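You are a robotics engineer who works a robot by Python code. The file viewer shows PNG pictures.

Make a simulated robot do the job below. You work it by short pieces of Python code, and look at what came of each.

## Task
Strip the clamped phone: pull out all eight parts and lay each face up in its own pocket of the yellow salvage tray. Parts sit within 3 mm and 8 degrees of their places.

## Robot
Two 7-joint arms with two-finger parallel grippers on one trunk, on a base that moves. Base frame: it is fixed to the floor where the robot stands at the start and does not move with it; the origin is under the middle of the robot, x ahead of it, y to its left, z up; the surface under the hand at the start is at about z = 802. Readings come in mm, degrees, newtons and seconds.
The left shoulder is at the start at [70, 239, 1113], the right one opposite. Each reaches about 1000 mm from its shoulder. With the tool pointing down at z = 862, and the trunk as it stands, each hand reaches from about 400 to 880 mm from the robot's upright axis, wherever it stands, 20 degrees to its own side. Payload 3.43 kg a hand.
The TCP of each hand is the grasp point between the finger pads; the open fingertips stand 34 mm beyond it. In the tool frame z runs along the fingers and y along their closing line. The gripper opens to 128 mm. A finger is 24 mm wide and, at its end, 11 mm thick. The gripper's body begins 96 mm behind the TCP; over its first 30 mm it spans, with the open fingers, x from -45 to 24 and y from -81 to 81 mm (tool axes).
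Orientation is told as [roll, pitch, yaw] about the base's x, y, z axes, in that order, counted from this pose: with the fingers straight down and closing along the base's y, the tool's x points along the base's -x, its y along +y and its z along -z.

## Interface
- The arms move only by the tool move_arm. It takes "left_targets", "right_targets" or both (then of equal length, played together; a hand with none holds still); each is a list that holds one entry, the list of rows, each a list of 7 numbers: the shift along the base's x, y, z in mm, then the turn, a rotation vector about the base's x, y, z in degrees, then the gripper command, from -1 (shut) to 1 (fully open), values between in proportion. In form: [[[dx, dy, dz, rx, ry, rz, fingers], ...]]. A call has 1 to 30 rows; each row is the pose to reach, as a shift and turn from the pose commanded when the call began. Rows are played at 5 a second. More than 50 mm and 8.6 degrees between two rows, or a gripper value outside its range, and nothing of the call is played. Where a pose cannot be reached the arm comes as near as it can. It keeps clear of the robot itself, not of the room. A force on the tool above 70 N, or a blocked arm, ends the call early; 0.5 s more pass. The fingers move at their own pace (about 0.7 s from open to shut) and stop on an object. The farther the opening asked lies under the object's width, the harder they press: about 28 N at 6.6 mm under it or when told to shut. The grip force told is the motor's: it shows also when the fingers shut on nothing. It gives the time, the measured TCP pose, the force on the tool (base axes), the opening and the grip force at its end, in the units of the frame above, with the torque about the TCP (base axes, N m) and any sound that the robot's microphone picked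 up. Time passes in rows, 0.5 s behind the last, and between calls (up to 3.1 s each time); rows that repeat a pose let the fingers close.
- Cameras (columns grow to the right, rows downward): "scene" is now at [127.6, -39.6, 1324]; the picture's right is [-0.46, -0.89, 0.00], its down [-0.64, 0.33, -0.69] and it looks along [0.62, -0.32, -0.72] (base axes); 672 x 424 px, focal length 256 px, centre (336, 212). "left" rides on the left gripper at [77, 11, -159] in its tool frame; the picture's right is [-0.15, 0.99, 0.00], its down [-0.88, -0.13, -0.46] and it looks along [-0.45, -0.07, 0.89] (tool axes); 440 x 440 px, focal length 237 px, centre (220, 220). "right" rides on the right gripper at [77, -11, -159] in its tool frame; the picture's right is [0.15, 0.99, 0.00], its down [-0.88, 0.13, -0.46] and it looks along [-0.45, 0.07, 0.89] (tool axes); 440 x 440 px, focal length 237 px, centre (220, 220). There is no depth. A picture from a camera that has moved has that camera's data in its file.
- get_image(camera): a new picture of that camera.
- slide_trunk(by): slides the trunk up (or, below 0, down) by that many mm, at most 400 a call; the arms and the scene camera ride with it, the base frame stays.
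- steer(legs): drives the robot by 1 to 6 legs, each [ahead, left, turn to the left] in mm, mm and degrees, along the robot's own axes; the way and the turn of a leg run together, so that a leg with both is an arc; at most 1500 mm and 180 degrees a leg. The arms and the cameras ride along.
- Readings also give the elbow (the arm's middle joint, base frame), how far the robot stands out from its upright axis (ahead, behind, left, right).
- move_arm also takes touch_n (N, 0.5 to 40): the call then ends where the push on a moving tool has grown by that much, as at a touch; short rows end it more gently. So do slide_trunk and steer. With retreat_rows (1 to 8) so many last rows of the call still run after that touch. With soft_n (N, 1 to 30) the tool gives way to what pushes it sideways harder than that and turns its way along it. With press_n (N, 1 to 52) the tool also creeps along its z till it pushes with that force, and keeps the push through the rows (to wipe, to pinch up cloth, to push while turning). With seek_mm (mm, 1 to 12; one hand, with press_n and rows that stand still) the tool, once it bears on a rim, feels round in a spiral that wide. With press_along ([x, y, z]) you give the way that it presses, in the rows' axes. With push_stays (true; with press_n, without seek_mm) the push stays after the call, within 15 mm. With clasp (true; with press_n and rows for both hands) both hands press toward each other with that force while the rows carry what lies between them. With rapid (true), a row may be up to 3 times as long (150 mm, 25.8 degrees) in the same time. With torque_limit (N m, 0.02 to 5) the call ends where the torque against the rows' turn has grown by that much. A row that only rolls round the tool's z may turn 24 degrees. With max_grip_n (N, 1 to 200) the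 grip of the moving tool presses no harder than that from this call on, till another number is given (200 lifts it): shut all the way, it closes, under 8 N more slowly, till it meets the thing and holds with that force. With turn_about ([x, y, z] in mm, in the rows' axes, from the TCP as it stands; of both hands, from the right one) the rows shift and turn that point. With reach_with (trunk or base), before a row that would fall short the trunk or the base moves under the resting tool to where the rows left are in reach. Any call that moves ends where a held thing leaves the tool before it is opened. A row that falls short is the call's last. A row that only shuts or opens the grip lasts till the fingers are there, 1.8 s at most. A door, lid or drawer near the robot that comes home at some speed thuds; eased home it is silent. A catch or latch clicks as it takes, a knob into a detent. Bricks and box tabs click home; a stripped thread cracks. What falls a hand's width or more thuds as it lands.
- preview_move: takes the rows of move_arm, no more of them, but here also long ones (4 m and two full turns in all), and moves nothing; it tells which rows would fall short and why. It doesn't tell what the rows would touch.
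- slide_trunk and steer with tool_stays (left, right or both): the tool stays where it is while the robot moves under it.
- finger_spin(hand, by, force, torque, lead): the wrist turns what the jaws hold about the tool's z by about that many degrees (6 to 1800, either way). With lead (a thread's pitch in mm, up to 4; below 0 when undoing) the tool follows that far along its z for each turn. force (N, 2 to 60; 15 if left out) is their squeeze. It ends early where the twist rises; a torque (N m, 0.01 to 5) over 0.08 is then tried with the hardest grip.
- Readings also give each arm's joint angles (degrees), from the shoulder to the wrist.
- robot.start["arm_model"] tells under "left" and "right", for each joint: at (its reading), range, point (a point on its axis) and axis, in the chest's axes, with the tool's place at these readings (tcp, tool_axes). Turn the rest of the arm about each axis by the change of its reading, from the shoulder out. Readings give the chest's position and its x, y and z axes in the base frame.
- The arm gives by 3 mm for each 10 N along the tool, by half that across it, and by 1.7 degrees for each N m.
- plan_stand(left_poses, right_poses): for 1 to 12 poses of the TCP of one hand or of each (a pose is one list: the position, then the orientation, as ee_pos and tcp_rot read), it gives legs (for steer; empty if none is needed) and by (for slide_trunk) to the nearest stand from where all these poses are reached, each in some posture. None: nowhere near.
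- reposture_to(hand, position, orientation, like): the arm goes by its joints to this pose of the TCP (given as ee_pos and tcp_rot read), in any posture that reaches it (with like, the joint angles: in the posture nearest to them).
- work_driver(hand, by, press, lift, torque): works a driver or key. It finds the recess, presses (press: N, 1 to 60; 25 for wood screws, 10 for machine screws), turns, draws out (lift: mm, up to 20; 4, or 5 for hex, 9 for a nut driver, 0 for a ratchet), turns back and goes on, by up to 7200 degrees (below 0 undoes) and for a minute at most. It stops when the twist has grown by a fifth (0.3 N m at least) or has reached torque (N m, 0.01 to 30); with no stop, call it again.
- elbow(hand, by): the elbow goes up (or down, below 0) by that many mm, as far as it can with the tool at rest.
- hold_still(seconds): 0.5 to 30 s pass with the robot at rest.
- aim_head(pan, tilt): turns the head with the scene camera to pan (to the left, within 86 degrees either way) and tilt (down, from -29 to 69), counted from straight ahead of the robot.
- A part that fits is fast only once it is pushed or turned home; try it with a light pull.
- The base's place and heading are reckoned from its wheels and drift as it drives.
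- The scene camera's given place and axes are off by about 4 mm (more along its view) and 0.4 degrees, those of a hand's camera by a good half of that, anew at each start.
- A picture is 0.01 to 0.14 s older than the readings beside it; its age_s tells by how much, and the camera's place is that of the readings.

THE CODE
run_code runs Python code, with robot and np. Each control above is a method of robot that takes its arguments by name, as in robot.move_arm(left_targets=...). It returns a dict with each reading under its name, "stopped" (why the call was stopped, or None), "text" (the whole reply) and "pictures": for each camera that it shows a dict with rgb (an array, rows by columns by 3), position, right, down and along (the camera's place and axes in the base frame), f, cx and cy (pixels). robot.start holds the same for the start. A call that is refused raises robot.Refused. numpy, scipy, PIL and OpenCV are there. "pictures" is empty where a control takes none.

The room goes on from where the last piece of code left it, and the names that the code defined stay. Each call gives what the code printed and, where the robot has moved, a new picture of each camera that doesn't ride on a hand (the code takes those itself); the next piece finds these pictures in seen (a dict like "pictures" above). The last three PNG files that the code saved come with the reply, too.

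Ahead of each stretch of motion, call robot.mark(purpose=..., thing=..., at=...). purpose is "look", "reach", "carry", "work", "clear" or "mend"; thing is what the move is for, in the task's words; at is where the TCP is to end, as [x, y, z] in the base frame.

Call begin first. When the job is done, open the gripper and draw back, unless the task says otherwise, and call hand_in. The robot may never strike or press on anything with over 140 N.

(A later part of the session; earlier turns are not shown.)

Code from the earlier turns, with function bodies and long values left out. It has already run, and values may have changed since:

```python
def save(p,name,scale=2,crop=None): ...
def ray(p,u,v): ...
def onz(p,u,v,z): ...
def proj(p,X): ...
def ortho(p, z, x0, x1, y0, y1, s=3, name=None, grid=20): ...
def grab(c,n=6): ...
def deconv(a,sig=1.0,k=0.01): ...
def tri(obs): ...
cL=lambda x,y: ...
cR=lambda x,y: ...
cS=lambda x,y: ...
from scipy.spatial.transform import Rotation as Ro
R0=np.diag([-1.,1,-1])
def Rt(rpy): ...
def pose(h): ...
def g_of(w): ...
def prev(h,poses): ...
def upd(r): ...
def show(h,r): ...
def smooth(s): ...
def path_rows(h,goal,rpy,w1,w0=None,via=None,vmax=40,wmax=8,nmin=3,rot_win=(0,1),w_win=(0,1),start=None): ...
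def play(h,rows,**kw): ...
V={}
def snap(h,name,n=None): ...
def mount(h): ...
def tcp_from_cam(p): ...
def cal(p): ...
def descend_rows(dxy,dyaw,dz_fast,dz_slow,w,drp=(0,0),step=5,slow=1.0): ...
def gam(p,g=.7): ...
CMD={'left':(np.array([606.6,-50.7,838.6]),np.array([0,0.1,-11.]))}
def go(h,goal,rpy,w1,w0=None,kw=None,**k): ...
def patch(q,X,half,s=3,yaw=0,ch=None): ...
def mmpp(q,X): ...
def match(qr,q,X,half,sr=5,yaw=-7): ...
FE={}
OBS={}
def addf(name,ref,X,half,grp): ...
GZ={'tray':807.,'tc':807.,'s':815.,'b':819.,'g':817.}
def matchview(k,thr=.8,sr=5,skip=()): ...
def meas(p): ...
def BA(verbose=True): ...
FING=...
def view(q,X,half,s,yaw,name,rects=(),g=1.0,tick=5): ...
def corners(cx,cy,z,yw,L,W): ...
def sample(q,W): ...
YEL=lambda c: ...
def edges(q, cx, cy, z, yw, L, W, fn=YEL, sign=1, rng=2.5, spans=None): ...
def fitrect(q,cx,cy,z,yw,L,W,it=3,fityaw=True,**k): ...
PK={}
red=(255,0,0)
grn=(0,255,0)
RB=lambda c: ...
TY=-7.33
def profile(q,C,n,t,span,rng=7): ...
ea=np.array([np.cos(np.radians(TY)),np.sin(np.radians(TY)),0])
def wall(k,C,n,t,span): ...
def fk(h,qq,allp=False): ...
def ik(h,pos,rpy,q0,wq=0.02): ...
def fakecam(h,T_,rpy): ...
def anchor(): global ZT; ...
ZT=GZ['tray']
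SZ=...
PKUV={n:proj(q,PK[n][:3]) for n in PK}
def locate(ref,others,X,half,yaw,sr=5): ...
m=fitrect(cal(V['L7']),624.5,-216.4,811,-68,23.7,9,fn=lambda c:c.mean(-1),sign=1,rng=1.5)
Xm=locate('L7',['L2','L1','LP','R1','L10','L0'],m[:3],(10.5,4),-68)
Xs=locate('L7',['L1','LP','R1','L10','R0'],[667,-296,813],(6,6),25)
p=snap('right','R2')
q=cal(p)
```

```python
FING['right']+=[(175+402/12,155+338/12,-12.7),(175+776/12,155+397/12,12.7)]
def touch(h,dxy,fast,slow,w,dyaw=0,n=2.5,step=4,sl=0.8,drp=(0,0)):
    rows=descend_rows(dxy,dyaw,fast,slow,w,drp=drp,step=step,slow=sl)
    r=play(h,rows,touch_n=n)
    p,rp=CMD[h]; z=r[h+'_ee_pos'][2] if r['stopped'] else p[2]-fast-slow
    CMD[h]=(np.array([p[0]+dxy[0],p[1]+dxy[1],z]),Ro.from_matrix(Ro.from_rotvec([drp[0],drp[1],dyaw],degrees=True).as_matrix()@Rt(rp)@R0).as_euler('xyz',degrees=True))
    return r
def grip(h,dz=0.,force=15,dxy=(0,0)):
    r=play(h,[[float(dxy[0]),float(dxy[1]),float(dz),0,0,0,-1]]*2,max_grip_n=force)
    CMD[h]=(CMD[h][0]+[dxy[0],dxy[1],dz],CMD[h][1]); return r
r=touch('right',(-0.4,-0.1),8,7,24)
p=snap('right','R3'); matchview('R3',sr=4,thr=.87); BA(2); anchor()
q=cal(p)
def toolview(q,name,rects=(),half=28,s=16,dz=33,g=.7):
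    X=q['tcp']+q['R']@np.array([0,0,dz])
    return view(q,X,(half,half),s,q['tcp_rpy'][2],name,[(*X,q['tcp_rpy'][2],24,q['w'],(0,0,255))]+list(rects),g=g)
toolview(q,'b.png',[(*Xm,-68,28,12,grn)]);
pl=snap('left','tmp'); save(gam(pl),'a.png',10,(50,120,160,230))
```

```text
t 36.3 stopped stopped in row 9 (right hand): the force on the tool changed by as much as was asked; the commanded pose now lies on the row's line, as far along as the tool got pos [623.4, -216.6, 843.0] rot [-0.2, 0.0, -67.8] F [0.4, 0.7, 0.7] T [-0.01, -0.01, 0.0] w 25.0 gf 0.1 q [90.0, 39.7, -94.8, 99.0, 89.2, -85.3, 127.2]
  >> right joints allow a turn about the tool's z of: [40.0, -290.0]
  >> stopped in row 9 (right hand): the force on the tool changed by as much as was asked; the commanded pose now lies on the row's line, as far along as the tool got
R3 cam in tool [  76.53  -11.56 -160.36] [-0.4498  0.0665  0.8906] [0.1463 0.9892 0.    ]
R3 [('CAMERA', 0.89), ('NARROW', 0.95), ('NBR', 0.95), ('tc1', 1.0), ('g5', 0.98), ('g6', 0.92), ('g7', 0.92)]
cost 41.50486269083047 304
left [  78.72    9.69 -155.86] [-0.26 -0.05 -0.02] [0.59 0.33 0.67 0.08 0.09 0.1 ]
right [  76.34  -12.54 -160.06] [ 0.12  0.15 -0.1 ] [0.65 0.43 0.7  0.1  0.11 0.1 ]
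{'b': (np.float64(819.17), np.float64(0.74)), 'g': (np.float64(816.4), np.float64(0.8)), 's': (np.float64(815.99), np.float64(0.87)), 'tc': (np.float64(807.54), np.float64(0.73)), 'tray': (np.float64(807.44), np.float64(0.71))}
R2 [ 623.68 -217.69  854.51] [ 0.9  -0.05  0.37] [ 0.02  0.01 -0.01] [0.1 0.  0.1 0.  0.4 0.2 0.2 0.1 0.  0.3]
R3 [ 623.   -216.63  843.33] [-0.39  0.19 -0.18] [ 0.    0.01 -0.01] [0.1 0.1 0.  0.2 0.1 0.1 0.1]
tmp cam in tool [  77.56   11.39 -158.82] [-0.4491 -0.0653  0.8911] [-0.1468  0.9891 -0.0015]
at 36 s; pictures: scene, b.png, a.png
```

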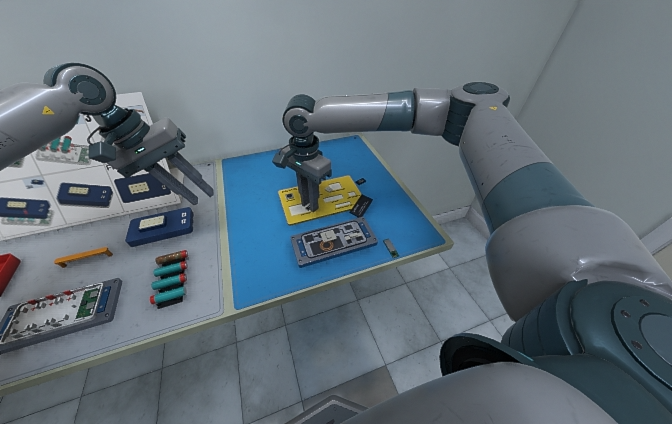

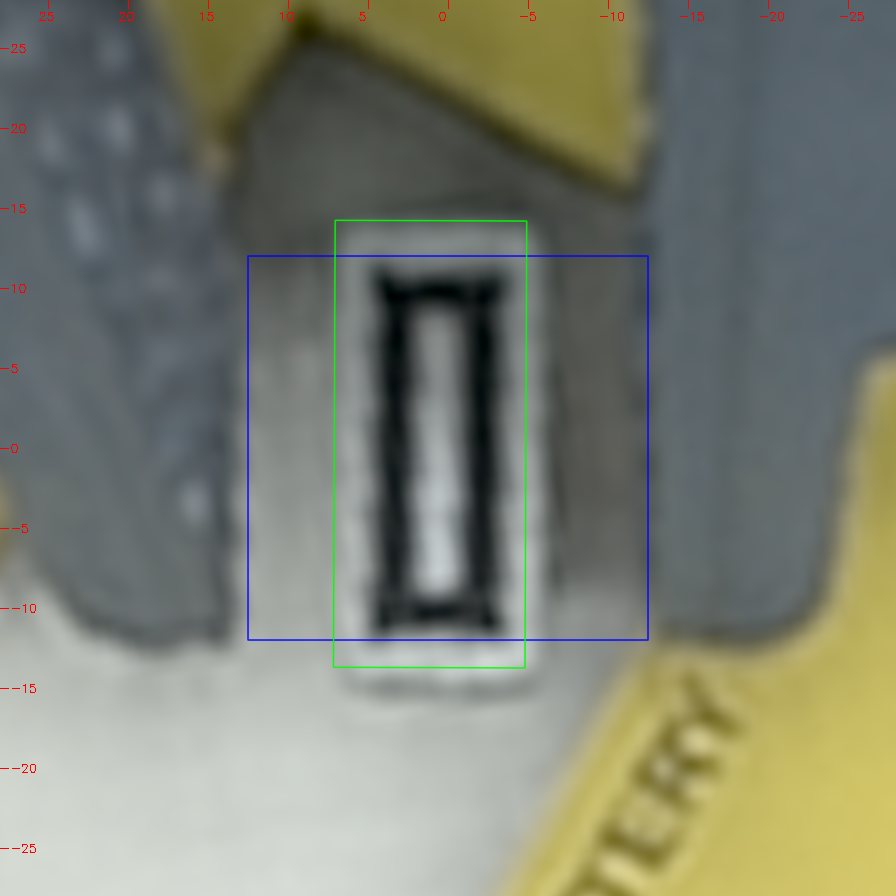

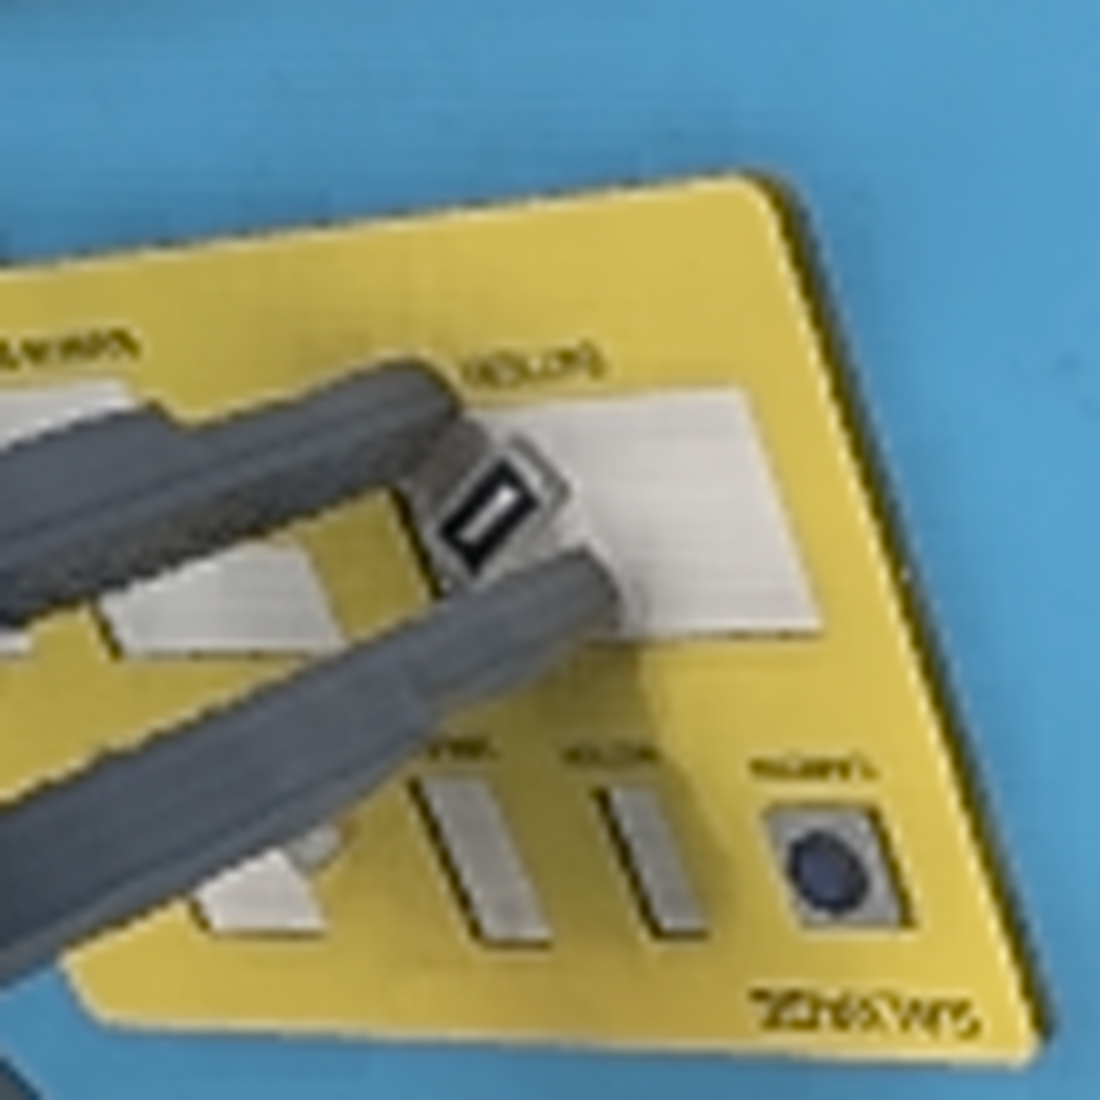

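```python
print(tri([(cal(V['LP']),108.3,174.6),(cal(V['R3']),175+776/12,155+397/12)]))
r=play('right',[[0,0,0,0,0,0,g_of(20)]]*3+[[0,0,0,0,0,0,-1]]*3,press_n=1.5,max_grip_n=15)
p=snap('right','R4'); matchview('R4',sr=4,thr=.87); BA(2); anchor()
q=cal(p); toolview(q,'b.png',[(*Xm,-68,28,12,grn)]);
```

```text
(array([ 631.14436302, -200.85174289,  807.9263273 ]), [array([0.04, 0.23]), array([-0.32, -0.27])])
t 38.0 stopped None pos [621.6, -216.7, 842.1] rot [-0.3, 0.1, -67.8] F [-0.8, 0.1, 1.5] T [-0.02, 0.01, 0.04] w 11.0 gf 13.4 q [89.9, 39.8, -94.7, 99.1, 89.2, -85.3, 127.1]
  >> left_mean force: [0.07, -0.04, -0.28]
  >> right_mean force: [0.33, -0.27, 1.46]
  >> right joints allow a turn about the tool's z of: [40.0, -290.0]
R4 cam in tool [  75.93  -11.55 -159.81] [-0.4505  0.0678  0.8902] [ 1.473e-01  9.891e-01 -8.000e-04]
R4 [('CAMERA', 0.89), ('NARROW', 0.95), ('NBR', 0.95), ('tc1', 0.99), ('g5', 0.98), ('g6', 0.93), ('g7', 0.91)]
cost 43.06942655051126 318
left [  78.88    9.66 -155.79] [-0.26 -0.05 -0.03] [0.57 0.33 0.67 0.08 0.09 0.1 ]
right [  76.29  -12.49 -160.18] [ 0.14  0.17 -0.1 ] [0.61 0.42 0.69 0.1  0.11 0.1 ]
{'b': (np.float64(819.1), np.float64(0.74)), 'g': (np.float64(816.32), np.float64(0.79)), 's': (np.float64(815.93), np.float64(0.87)), 'tc': (np.float64(807.44), np.float64(0.72)), 'tray': (np.float64(807.33), np.float64(0.71))}
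R3 [ 622.84 -216.62  843.17] [-0.54  0.2  -0.35] [ 0.    0.01 -0.  ] [0.1 0.1 0.  0.2 0.1 0.1 0.1]
R4 [ 622.33 -217.25  842.91] [ 0.49 -0.04  0.53] [ 0.   -0.01 -0.01] [0.1 0.1 0.  0.2 0.1 0.1 0.1]
at 38 s; pictures: scene, b.png
```

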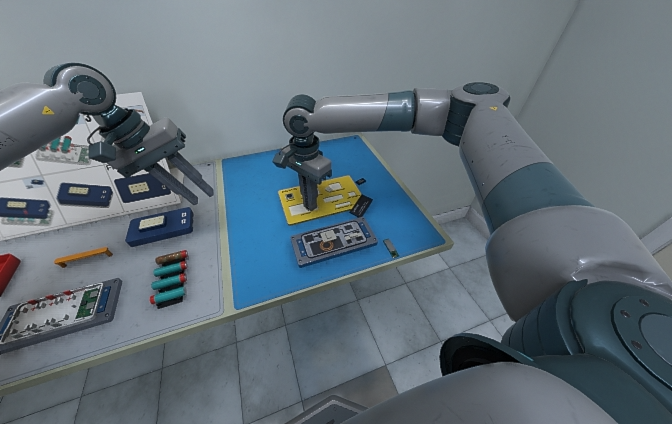

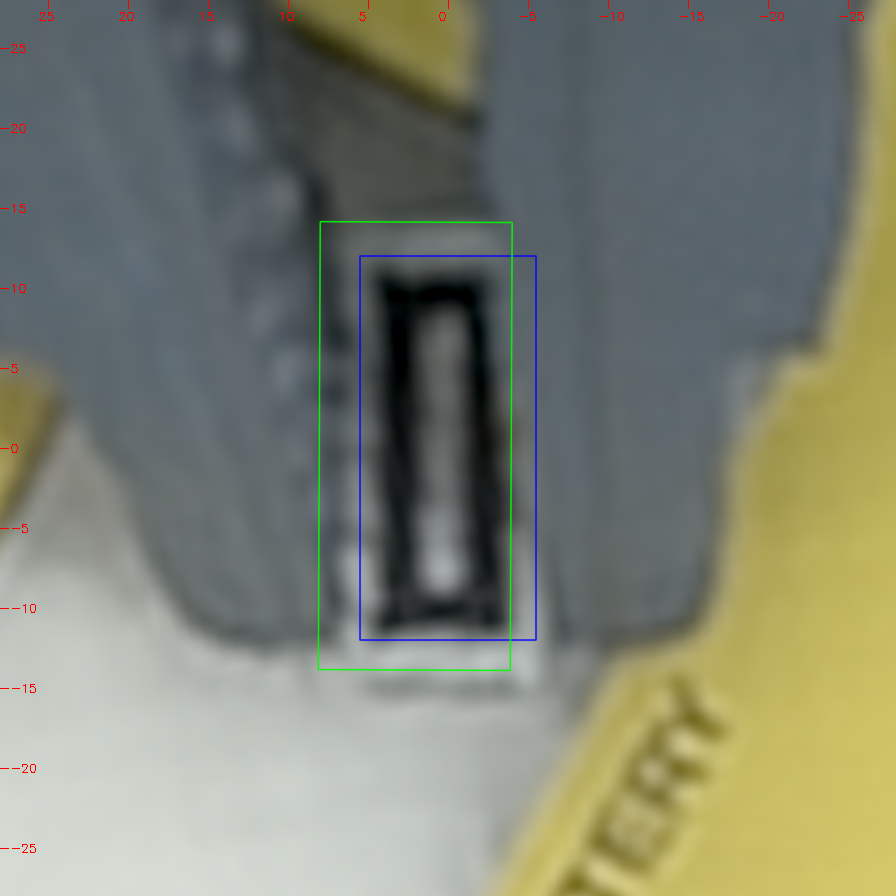

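```python
CMD['right']=(np.array([623.3,-216.8,842.6]),np.array([0,0,-68.]))
def target(n,off,yaw):
    c,s=np.cos(np.radians(yaw)),np.sin(np.radians(yaw))
    return PK[n][:2]-np.array([c*off[0]-s*off[1],s*off[0]+c*off[1]])
robot.mark(purpose='carry',thing='motor',at=[687,-220.7,843])
tg=target('motor',(-0.1,0.35),TY)
r=go('right',[*tg,849],[0,0,TY],0,via=[[623.3,-216.8,880],[*tg,880]],vmax=25,rot_win=(.15,.9))
def look(name,thr=.85,sr=4):
    p=snap('right',name); matchview(name,sr=sr,thr=thr); BA(0); anchor(); q=cal(p)
    e={n:round(float(np.linalg.norm(proj(q,FE[n]['X'])-OBS[n,k])),1) for n,k in OBS if k==name}
    print('tcp',q['tcp'].round(2),q['tcp_rpy'].round(2),'cmd',CMD['right'][0].round(2),'ZT',round(ZT,2),e); return q
q=look('R5'); save(q,'r.png',2.5)
toolview(q,'b.png',[(*PK['motor'][:2],q['tcp'][2]-33.5,TY,28,12,grn),tuple(PK['motor'])+(red,)],dz=33.5);
print(target('motor',(-0.1,0.35),TY)-q['tcp'][:2])
```

```text
t 41.2 stopped None pos [684.3, -221.9, 848.2] rot [-0.2, 0.0, -7.5] F [0.1, -0.1, 1.1] T [-0.02, -0.02, 0.03] w 11.0 gf 13.4 q [89.4, 34.9, -93.0, 85.2, 89.5, -86.6, 57.8]
  >> right joints allow a turn about the tool's z of: [110.0, -220.0]
R5 cam in tool [  76.88  -10.37 -158.86] [-0.4501  0.0676  0.8904] [ 0.1469  0.9892 -0.001 ]
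R5 [('CAMERA', 0.91), ('MOTOR', 0.85), ('SPEAKER', 0.94), ('WBR', 0.93), ('BATTERY', 0.96), ('BOARD', 0.96), ('SIM', 0.97), ('NARROW', 0.95), ('NBR', 0.94), ('tc1', 1.0), ('tc2', 0.99)]
tcp [ 684.48 -221.29  848.07] [-0.14  0.01 -7.41] cmd [ 686.15 -220.64  849.  ] ZT 807.34 {'CAMERA': 0.2, 'MOTOR': 0.0, 'SPEAKER': 0.1, 'WBR': 0.0, 'BATTERY': 0.1, 'BOARD': 0.1, 'SIM': 0.1, 'NARROW': 0.1, 'NBR': 0.0, 'tc1': 0.2, 'tc2': 0.3}
[1.69612949 0.62670017]
at 41 s; pictures: scene, r.png, b.png
```

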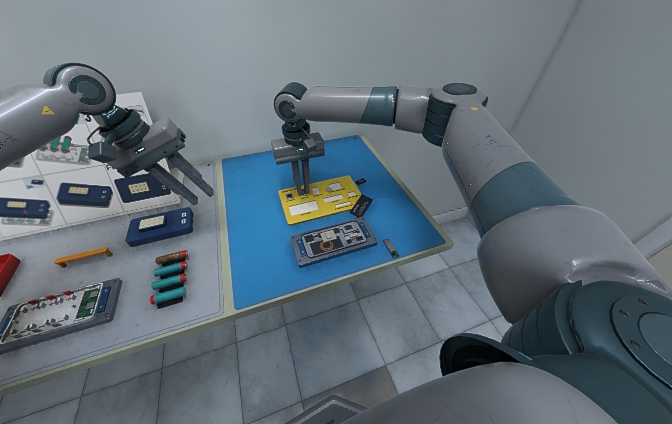

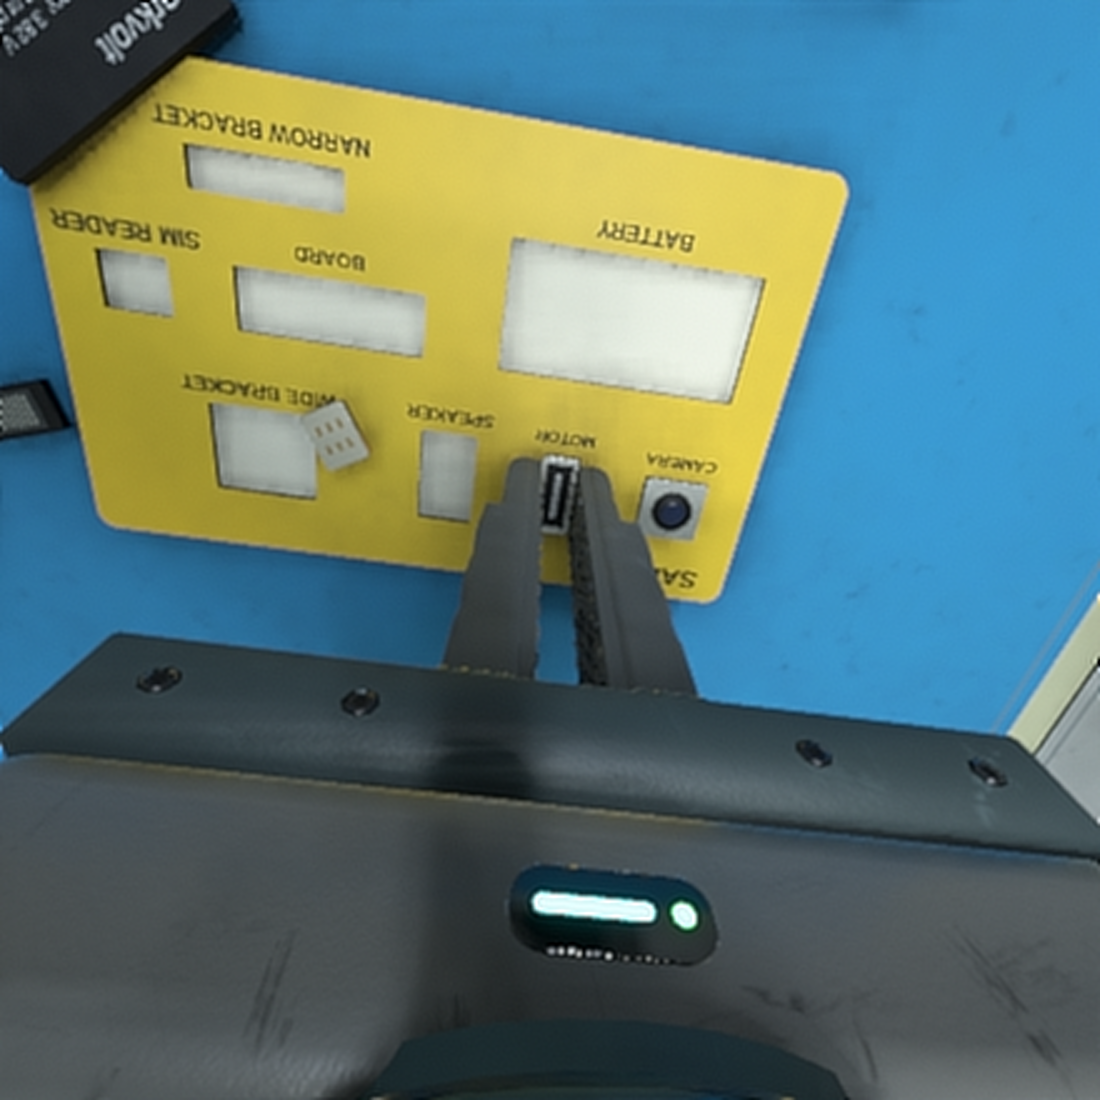

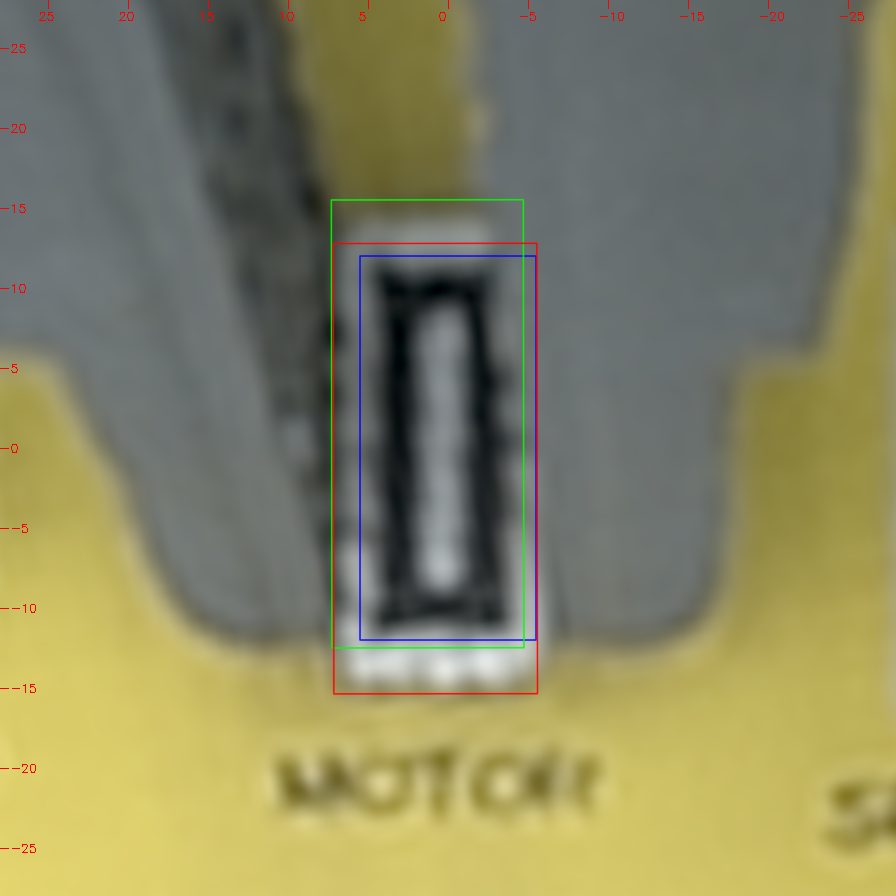

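```python
def lower(dxy,dz=9,dyaw=0,n=3,h='right',drp=(0,0)):
    d=[float(x) for x in dxy]
    rows=[[d[0]*.6,d[1]*.6,-0.4,drp[0]*.6,drp[1]*.6,dyaw*.6,-1],[d[0],d[1],-1.0,drp[0],drp[1],dyaw,-1]]
    z=-1.0
    while z>-dz: z-=0.9; rows.append([d[0],d[1],z,drp[0],drp[1],dyaw,-1])
    r=play(h,[[float(x) for x in w] for w in rows],touch_n=n)
    p,rp=CMD[h]; zz=r[h+'_ee_pos'][2] if r['stopped'] else p[2]+z
    CMD[h]=(np.array([p[0]+d[0],p[1]+d[1],zz]),Ro.from_matrix(Ro.from_rotvec([drp[0],drp[1],dyaw],degrees=True).as_matrix()@Rt(rp)@R0).as_euler('xyz',degrees=True)); return r
r=lower((1.4,0.5))
q=look('R6')
toolview(q,'b.png',[(*PK['motor'][:2],q['tcp'][2]-33.5,TY,28,12,grn),tuple(PK['motor'])+(red,)],dz=33.5);
print(target('motor',(-0.1,0.35),TY)-q['tcp'][:2])
```

```text
t 43.8 stopped stopped in row 11 (right hand): the force on the tool changed by as much as was asked; the commanded pose now lies on the row's line, as far along as the tool got pos [685.8, -219.7, 843.1] rot [-0.2, 0.0, -7.5] F [-0.3, -0.5, 2.1] T [0.04, 0.01, -0.05] w 11.0 gf 13.7 q [88.9, 34.6, -93.0, 84.7, 89.1, -86.3, 57.7]
  >> right joints allow a turn about the tool's z of: [110.0, -220.0]
  >> stopped in row 11 (right hand): the force on the tool changed by as much as was asked; the commanded pose now lies on the row's line, as far along as the tool got
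R6 cam in tool [  76.22  -11.5  -158.56] [-0.45    0.068   0.8905] [ 0.1464  0.9893 -0.0016]
R6 [('CAMERA', 0.89), ('MOTOR', 0.86), ('SPEAKER', 0.92), ('WBR', 0.92), ('BATTERY', 0.95), ('BOARD', 0.95), ('SIM', 0.94), ('NARROW', 0.95), ('NBR', 0.95), ('tc1', 0.99), ('tc2', 0.99)]
tcp [ 686.18 -219.87  843.06] [-0.14  0.02 -7.46] cmd [ 687.55 -220.14  843.1 ] ZT 807.32 {'CAMERA': 0.1, 'MOTOR': 0.0, 'SPEAKER': 0.1, 'WBR': 0.0, 'BATTERY': 0.1, 'BOARD': 0.1, 'SIM': 0.0, 'NARROW': 0.1, 'NBR': 0.0, 'tc1': 0.1, 'tc2': 0.2}
[-0.03225652 -0.76552496]
at 44 s; pictures: scene, b.png
```

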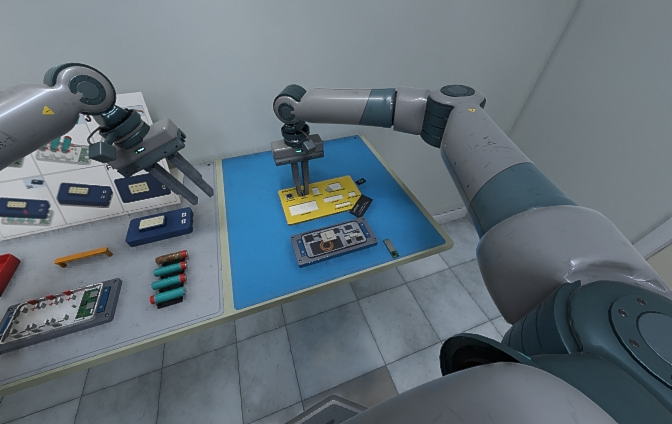

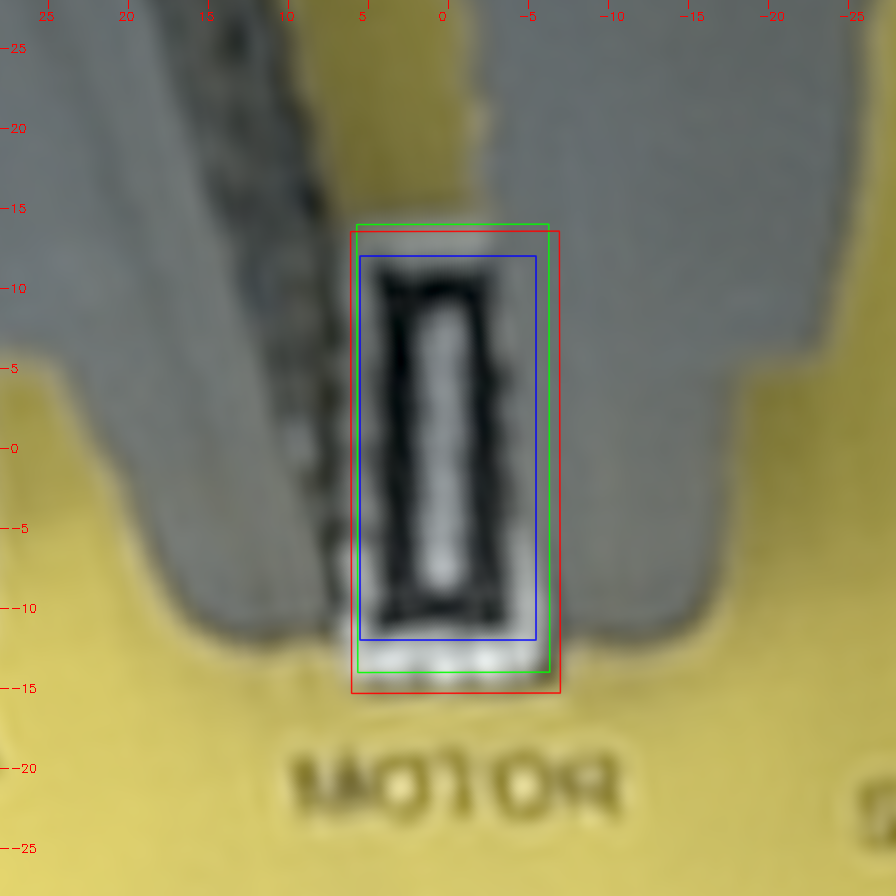

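```python
Xs=locate('L7',['L1','LP','R5','R6','L10','R1'],[666.2,-296,812],(6.5,6.5),22.5)
fs=fitrect(cal(V['R6']),*Xs,22.5,20,16,rng=2,spans=[(-3,6),(-6,-1),None,(4,8)]); print(fs)
view(cal(V['R6']),Xs,(22,22),20,22.5,'a.png',[(*Xs,22.5,20,16,grn)],g=.8);
def release_go(thing,nxt,goal,rpy,wrel,w1,up=880,at=None,vmax=30,rot_win=(.15,.95),h='right'):
    p,rp=CMD[h]
    robot.mark(purpose='clear',thing=thing,at=[float(p[0]),float(p[1]),float(p[2]+1)])
    play(h,[[0,0,0.4,0,0,0,g_of(wrel)],[0,0,0.8,0,0,0,g_of(wrel)]]); CMD[h]=(p+[0,0,.8],rp)
    robot.mark(purpose='reach',thing=nxt,at=[float(x) for x in (at or goal)])
    return go(h,goal,rpy,w1,wrel,via=[[p[0],p[1],up],[goal[0],goal[1],max(up,goal[2]+15)]],vmax=vmax,rot_win=rot_win,w_win=(.3,.8))
r=release_go('motor','SIM reader',[Xs[0],Xs[1],855],[0,0,-67.5],21,33,at=[Xs[0],Xs[1],845])
q=look('R7'); save(q,'r.png',2.5)
toolview(q,'b.png',[(*Xs,22.5,20,16,grn)],dz=q['tcp'][2]-Xs[2]);
```

```text
[ 666.23 -296.14  811.92] [('L1', 0.91), ('LP', 0.79), ('R5', 0.93), ('R6', 0.94), ('L10', 0.98), ('R1', 0.77)] [0.09 0.07 0.11 0.06 0.07 0.12 0.15]
[ 664.66491482 -295.83716464  811.92063915   19.95970207   21.8667387
   16.53288067]
t 44.9 stopped None pos [687.2, -219.0, 843.7] rot [-0.1, 0.1, -7.5] F [-0.7, 1.1, -0.6] T [0.01, -0.02, -0.01] w 21.2 gf 0.0 q [88.9, 34.5, -92.9, 84.4, 89.2, -86.4, 57.5]
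  >> right joints allow a turn about the tool's z of: [110.0, -220.0]
t 47.8 stopped None pos [666.0, -296.4, 856.4] rot [-0.2, 0.3, -67.5] F [-0.1, -0.4, 0.5] T [0.02, -0.04, 0.0] w 31.9 gf 0.1 q [89.4, 43.9, -91.8, 89.2, 89.6, -87.6, 112.8]
  >> right joints allow a turn about the tool's z of: [60.0, -280.0]
R7 cam in tool [  77.7   -12.88 -158.65] [-0.451   0.0687  0.8899] [ 0.1457  0.9894 -0.0025]
R7 [('CAMERA', 0.92), ('MOTOR', 0.92), ('SPEAKER', 0.93), ('BATTERY', 0.97), ('BOARD', 0.95), ('SIM', 0.97), ('NARROW', 0.96), ('NBR', 0.95), ('g5', 0.98)]
tcp [ 665.33 -296.61  855.32] [ -0.11   0.26 -67.44] cmd [ 666.23 -296.14  855.  ] ZT 807.41 {'CAMERA': 0.1, 'MOTOR': 0.0, 'SPEAKER': 0.0, 'BATTERY': 0.1, 'BOARD': 0.0, 'SIM': 0.1, 'NARROW': 0.1, 'NBR': 0.1, 'g5': 0.1}
at 48 s; pictures: scene, a.png, r.png, b.png
```

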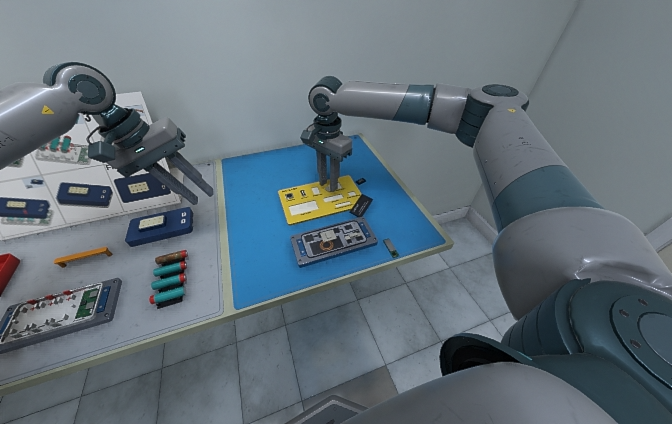

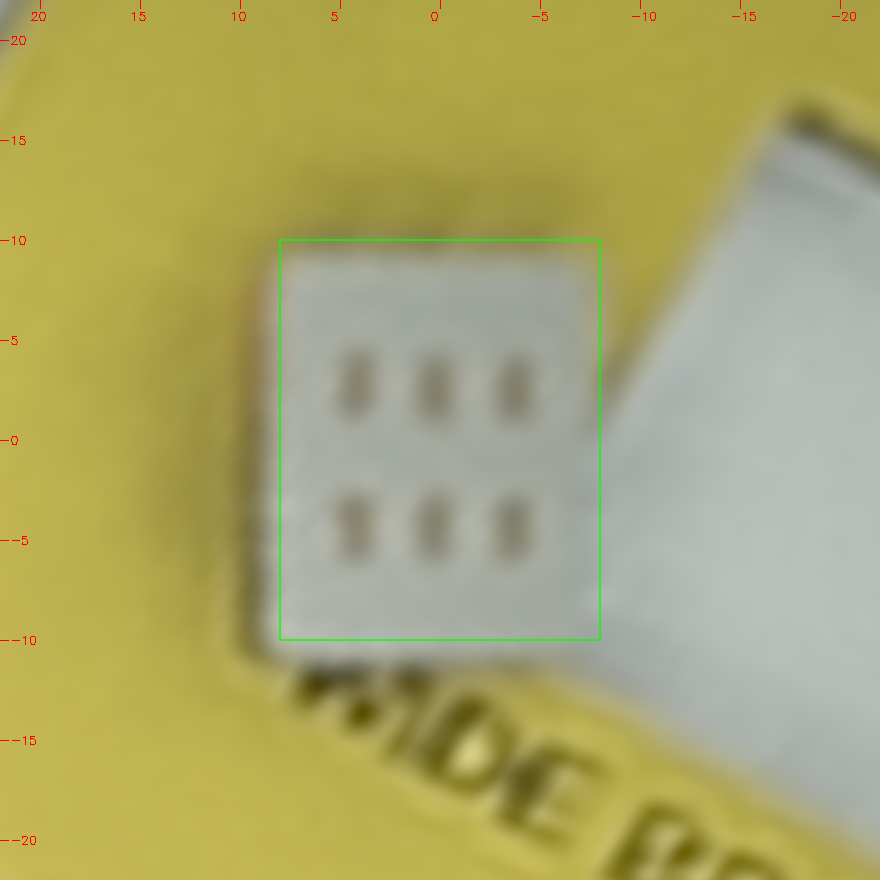

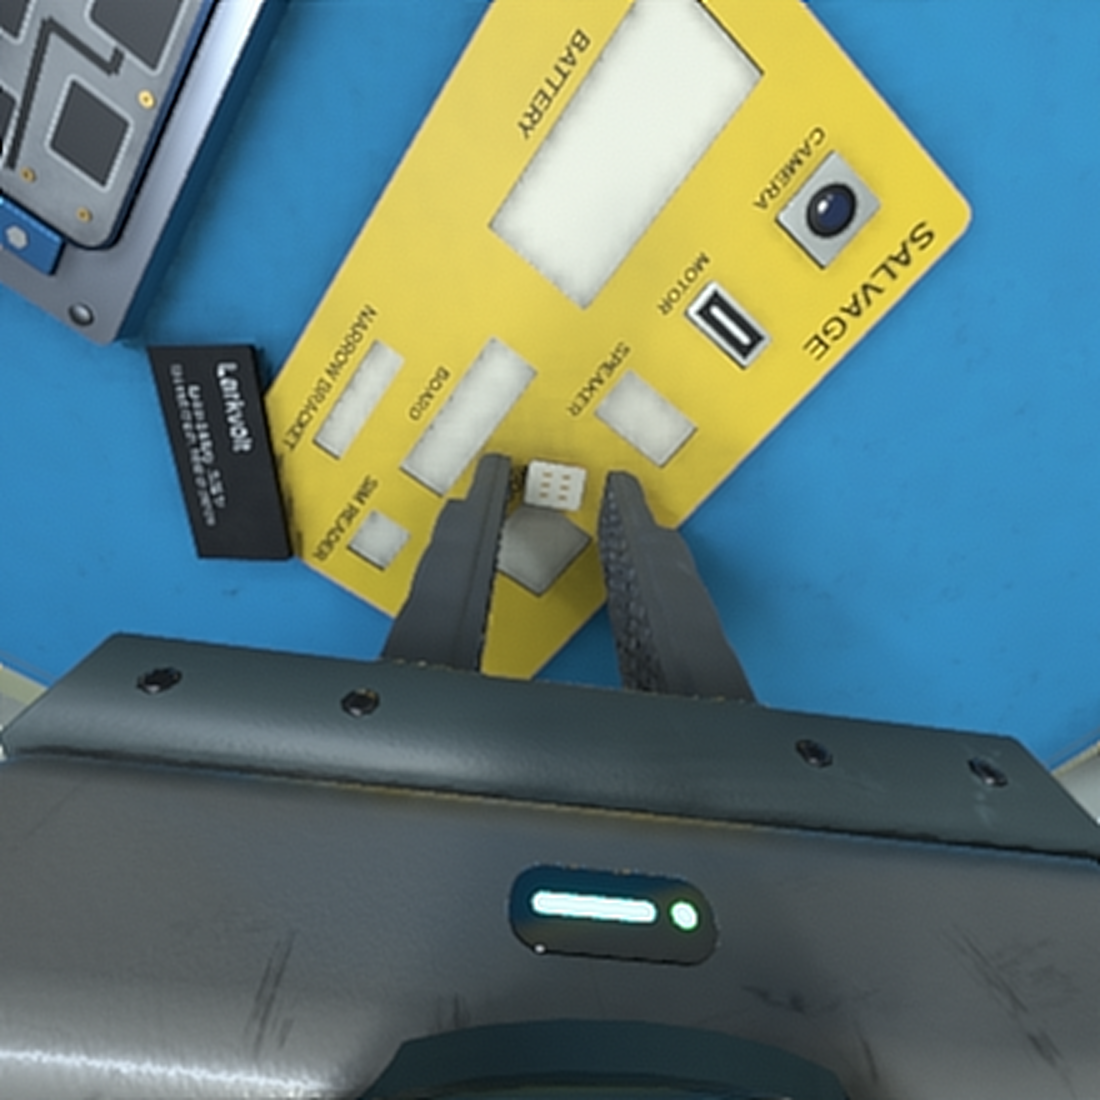

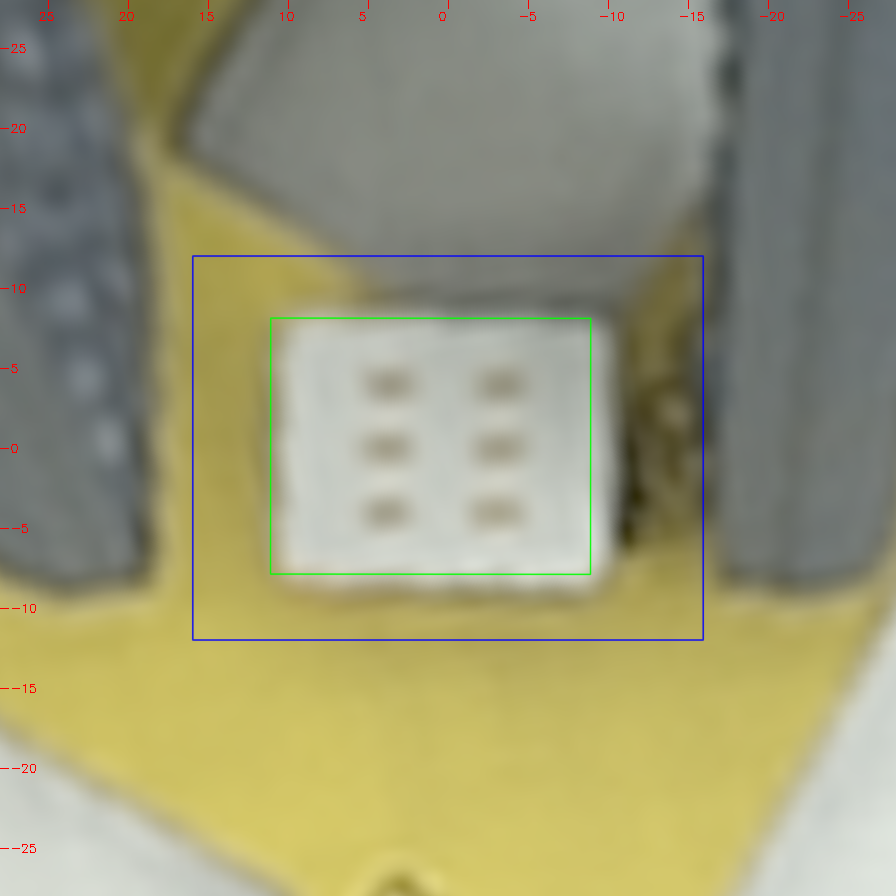

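```python
def down_grip(dxy,dz,w,dyaw=0,force=15,h='right',drp=(0,0)):
    rows=[[dxy[0]*s,dxy[1]*s,dz*t,drp[0]*s,drp[1]*s,dyaw*s,g_of(w)] for s,t in((.5,.25),(1,.6),(1,.9),(1,1))]
    rows+=[rows[-1][:6]+[-1]]*2
    r=play(h,[[float(x) for x in w_] for w_ in rows],max_grip_n=force)
    p,rp=CMD[h]; CMD[h]=(p+[dxy[0],dxy[1],dz],Ro.from_matrix(Ro.from_rotvec([drp[0],drp[1],dyaw],degrees=True).as_matrix()@Rt(rp)@R0).as_euler('xyz',degrees=True)); return r
r=down_grip((-0.3,0),-10.6,32)
q=look('R8')
toolview(q,'b.png',[(*Xs,22.5,20,16,grn)],dz=q['tcp'][2]-Xs[2]);
```

```text
t 49.9 stopped None pos [666.2, -295.3, 843.7] rot [-0.2, 0.3, -67.5] F [0.2, 0.2, 0.0] T [0.03, 0.02, 0.02] w 19.1 gf 13.1 q [88.3, 43.7, -91.9, 88.9, 88.9, -86.7, 112.7]
  >> left_mean force: [0.19, 0.01, -0.01]
  >> right_mean force: [-0.25, -0.07, -0.09]
  >> right joints allow a turn about the tool's z of: [60.0, -280.0]
R8 cam in tool [  76.59  -12.27 -160.66] [-0.4527  0.0695  0.8889] [ 0.1471  0.9892 -0.0025]
R8 [('CAMERA', 0.93), ('MOTOR', 0.92), ('SPEAKER', 0.92), ('BOARD', 0.96), ('SIM', 0.95), ('NARROW', 0.96), ('NBR', 0.96)]
tcp [ 665.93 -296.22  844.06] [ -0.11   0.21 -67.48] cmd [ 665.93 -296.14  844.4 ] ZT 807.48 {'CAMERA': 0.0, 'MOTOR': 0.0, 'SPEAKER': 0.0, 'BOARD': 0.0, 'SIM': 0.1, 'NARROW': 0.0, 'NBR': 0.1}
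at 50 s; pictures: scene, b.png
```

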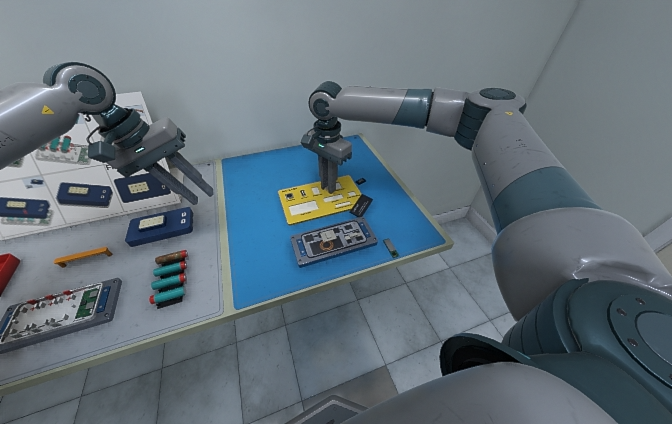

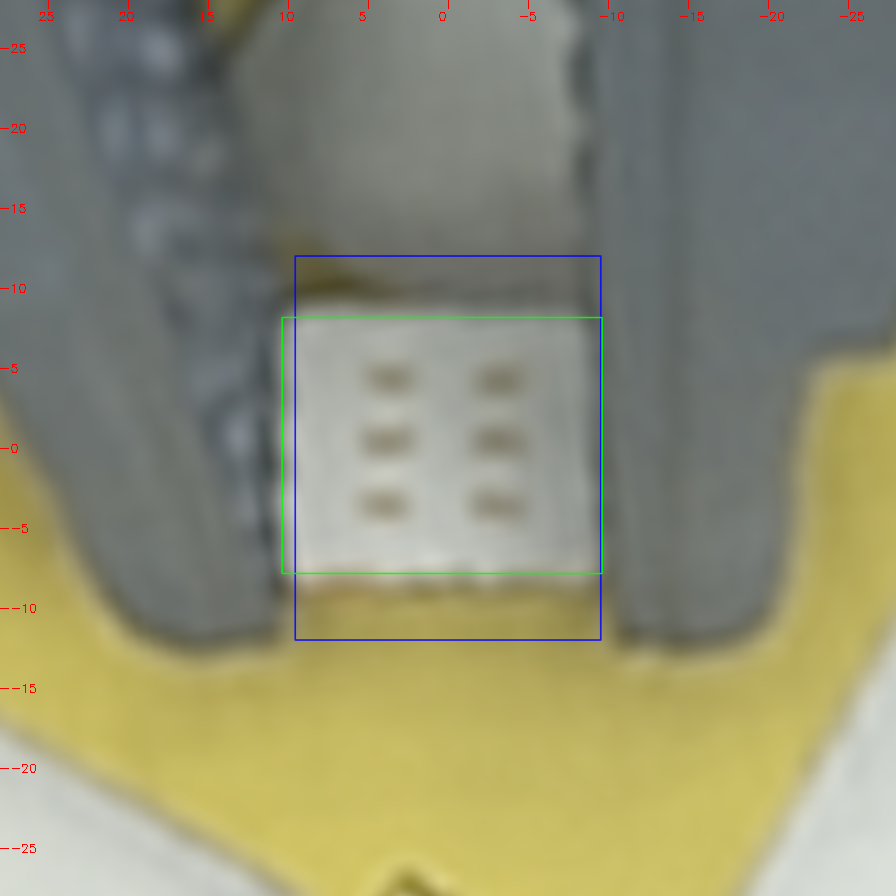

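```python
r7=cal(V['R7']); r0=cal(V['R0']); lp=cal(V['LP'])
BC=[]
for a,b,c in [((148,347),(390,567),(208,678)),((252,349),(427,662),(333,812)),((290,560),(234,747),(228,1057)),((200,557),(190,657),(116,937))]:
    X,e=tri([(r7,a[0]/2.5,a[1]/2.5),(r0,190+b[0]/5,60+b[1]/5),(lp,c[0]/8,40+c[1]/8)]); BC.append(X); print(X.round(1),e)
BC=np.array(BC); print(np.linalg.norm(BC-np.roll(BC,1,0),axis=1))
print('a of far corner rel. SIM pocket',(BC[2]-PK['sim'][:3])@ea)
if (BC[2]-PK['sim'][:3])@ea<-17:
    robot.mark(purpose='carry',thing='SIM reader',at=[619,-352.5,843])
    off=(0.4,0.35); tg=target('sim',off,TY)
    r=go('right',[*tg,848],[0,0,TY],0,via=[[666,-296,875],[tg[0]+4,tg[1],875]],vmax=25,rot_win=(.1,.85))
    q=look('R9'); save(q,'r.png',2.5)
    toolview(q,'b.png',[(*PK['sim'][:2],q['tcp'][2]-32.15,TY,16,20,grn),tuple(PK['sim'])+(red,)],dz=32.15);
    print(target('sim',off,TY)-q['tcp'][:2])
```

```text
[ 522.7 -327.3  804.9] [array([0.33, 0.68]), array([0.16, 0.09]), array([-0.07, -0.32])]
[ 553.9 -307.6  808.6] [array([-0.08, -0.43]), array([-0.27,  0.31]), array([-0.09, -0.27])]
[ 593.2 -370.9  817.5] [array([-0.65, -0.77]), array([-0.37,  0.58]), array([ 0.11, -0.17])]
[ 562.8 -391.3  813.1] [array([-0.51, -0.03]), array([-0.11,  0.29]), array([ 0.21, -0.13])]
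[75.92842007 37.05181119 74.96737778 36.93461855]
a of far corner rel. SIM pocket -23.324698761212208
t 53.2 stopped None pos [618.2, -354.5, 847.0] rot [0.2, 0.0, -7.6] F [0.1, 0.5, 0.9] T [-0.07, -0.05, -0.01] w 19.1 gf 13.8 q [89.2, 53.6, -92.9, 98.1, 88.9, -86.3, 52.1]
  >> right joints allow a turn about the tool's z of: [120.0, -220.0]
R9 cam in tool [  77.47  -10.09 -158.64] [-0.4528  0.0674  0.8891] [1.472e-01 9.891e-01 1.000e-04]
R9 [('CAMERA', 0.89), ('MOTOR', 0.9), ('SPEAKER', 0.95), ('BATTERY', 0.9), ('BOARD', 0.93), ('NARROW', 0.96), ('NBR', 0.96)]
tcp [ 617.92 -353.1   847.51] [ 0.26 -0.08 -7.51] cmd [ 618.69 -352.6   848.  ] ZT 807.29 {'CAMERA': 0.1, 'MOTOR': 0.1, 'SPEAKER': 0.0, 'BATTERY': 0.1, 'BOARD': 0.0, 'NARROW': 0.1, 'NBR': 0.0}
[0.90650941 0.37109049]
at 53 s; pictures: scene, r.png, b.png
```

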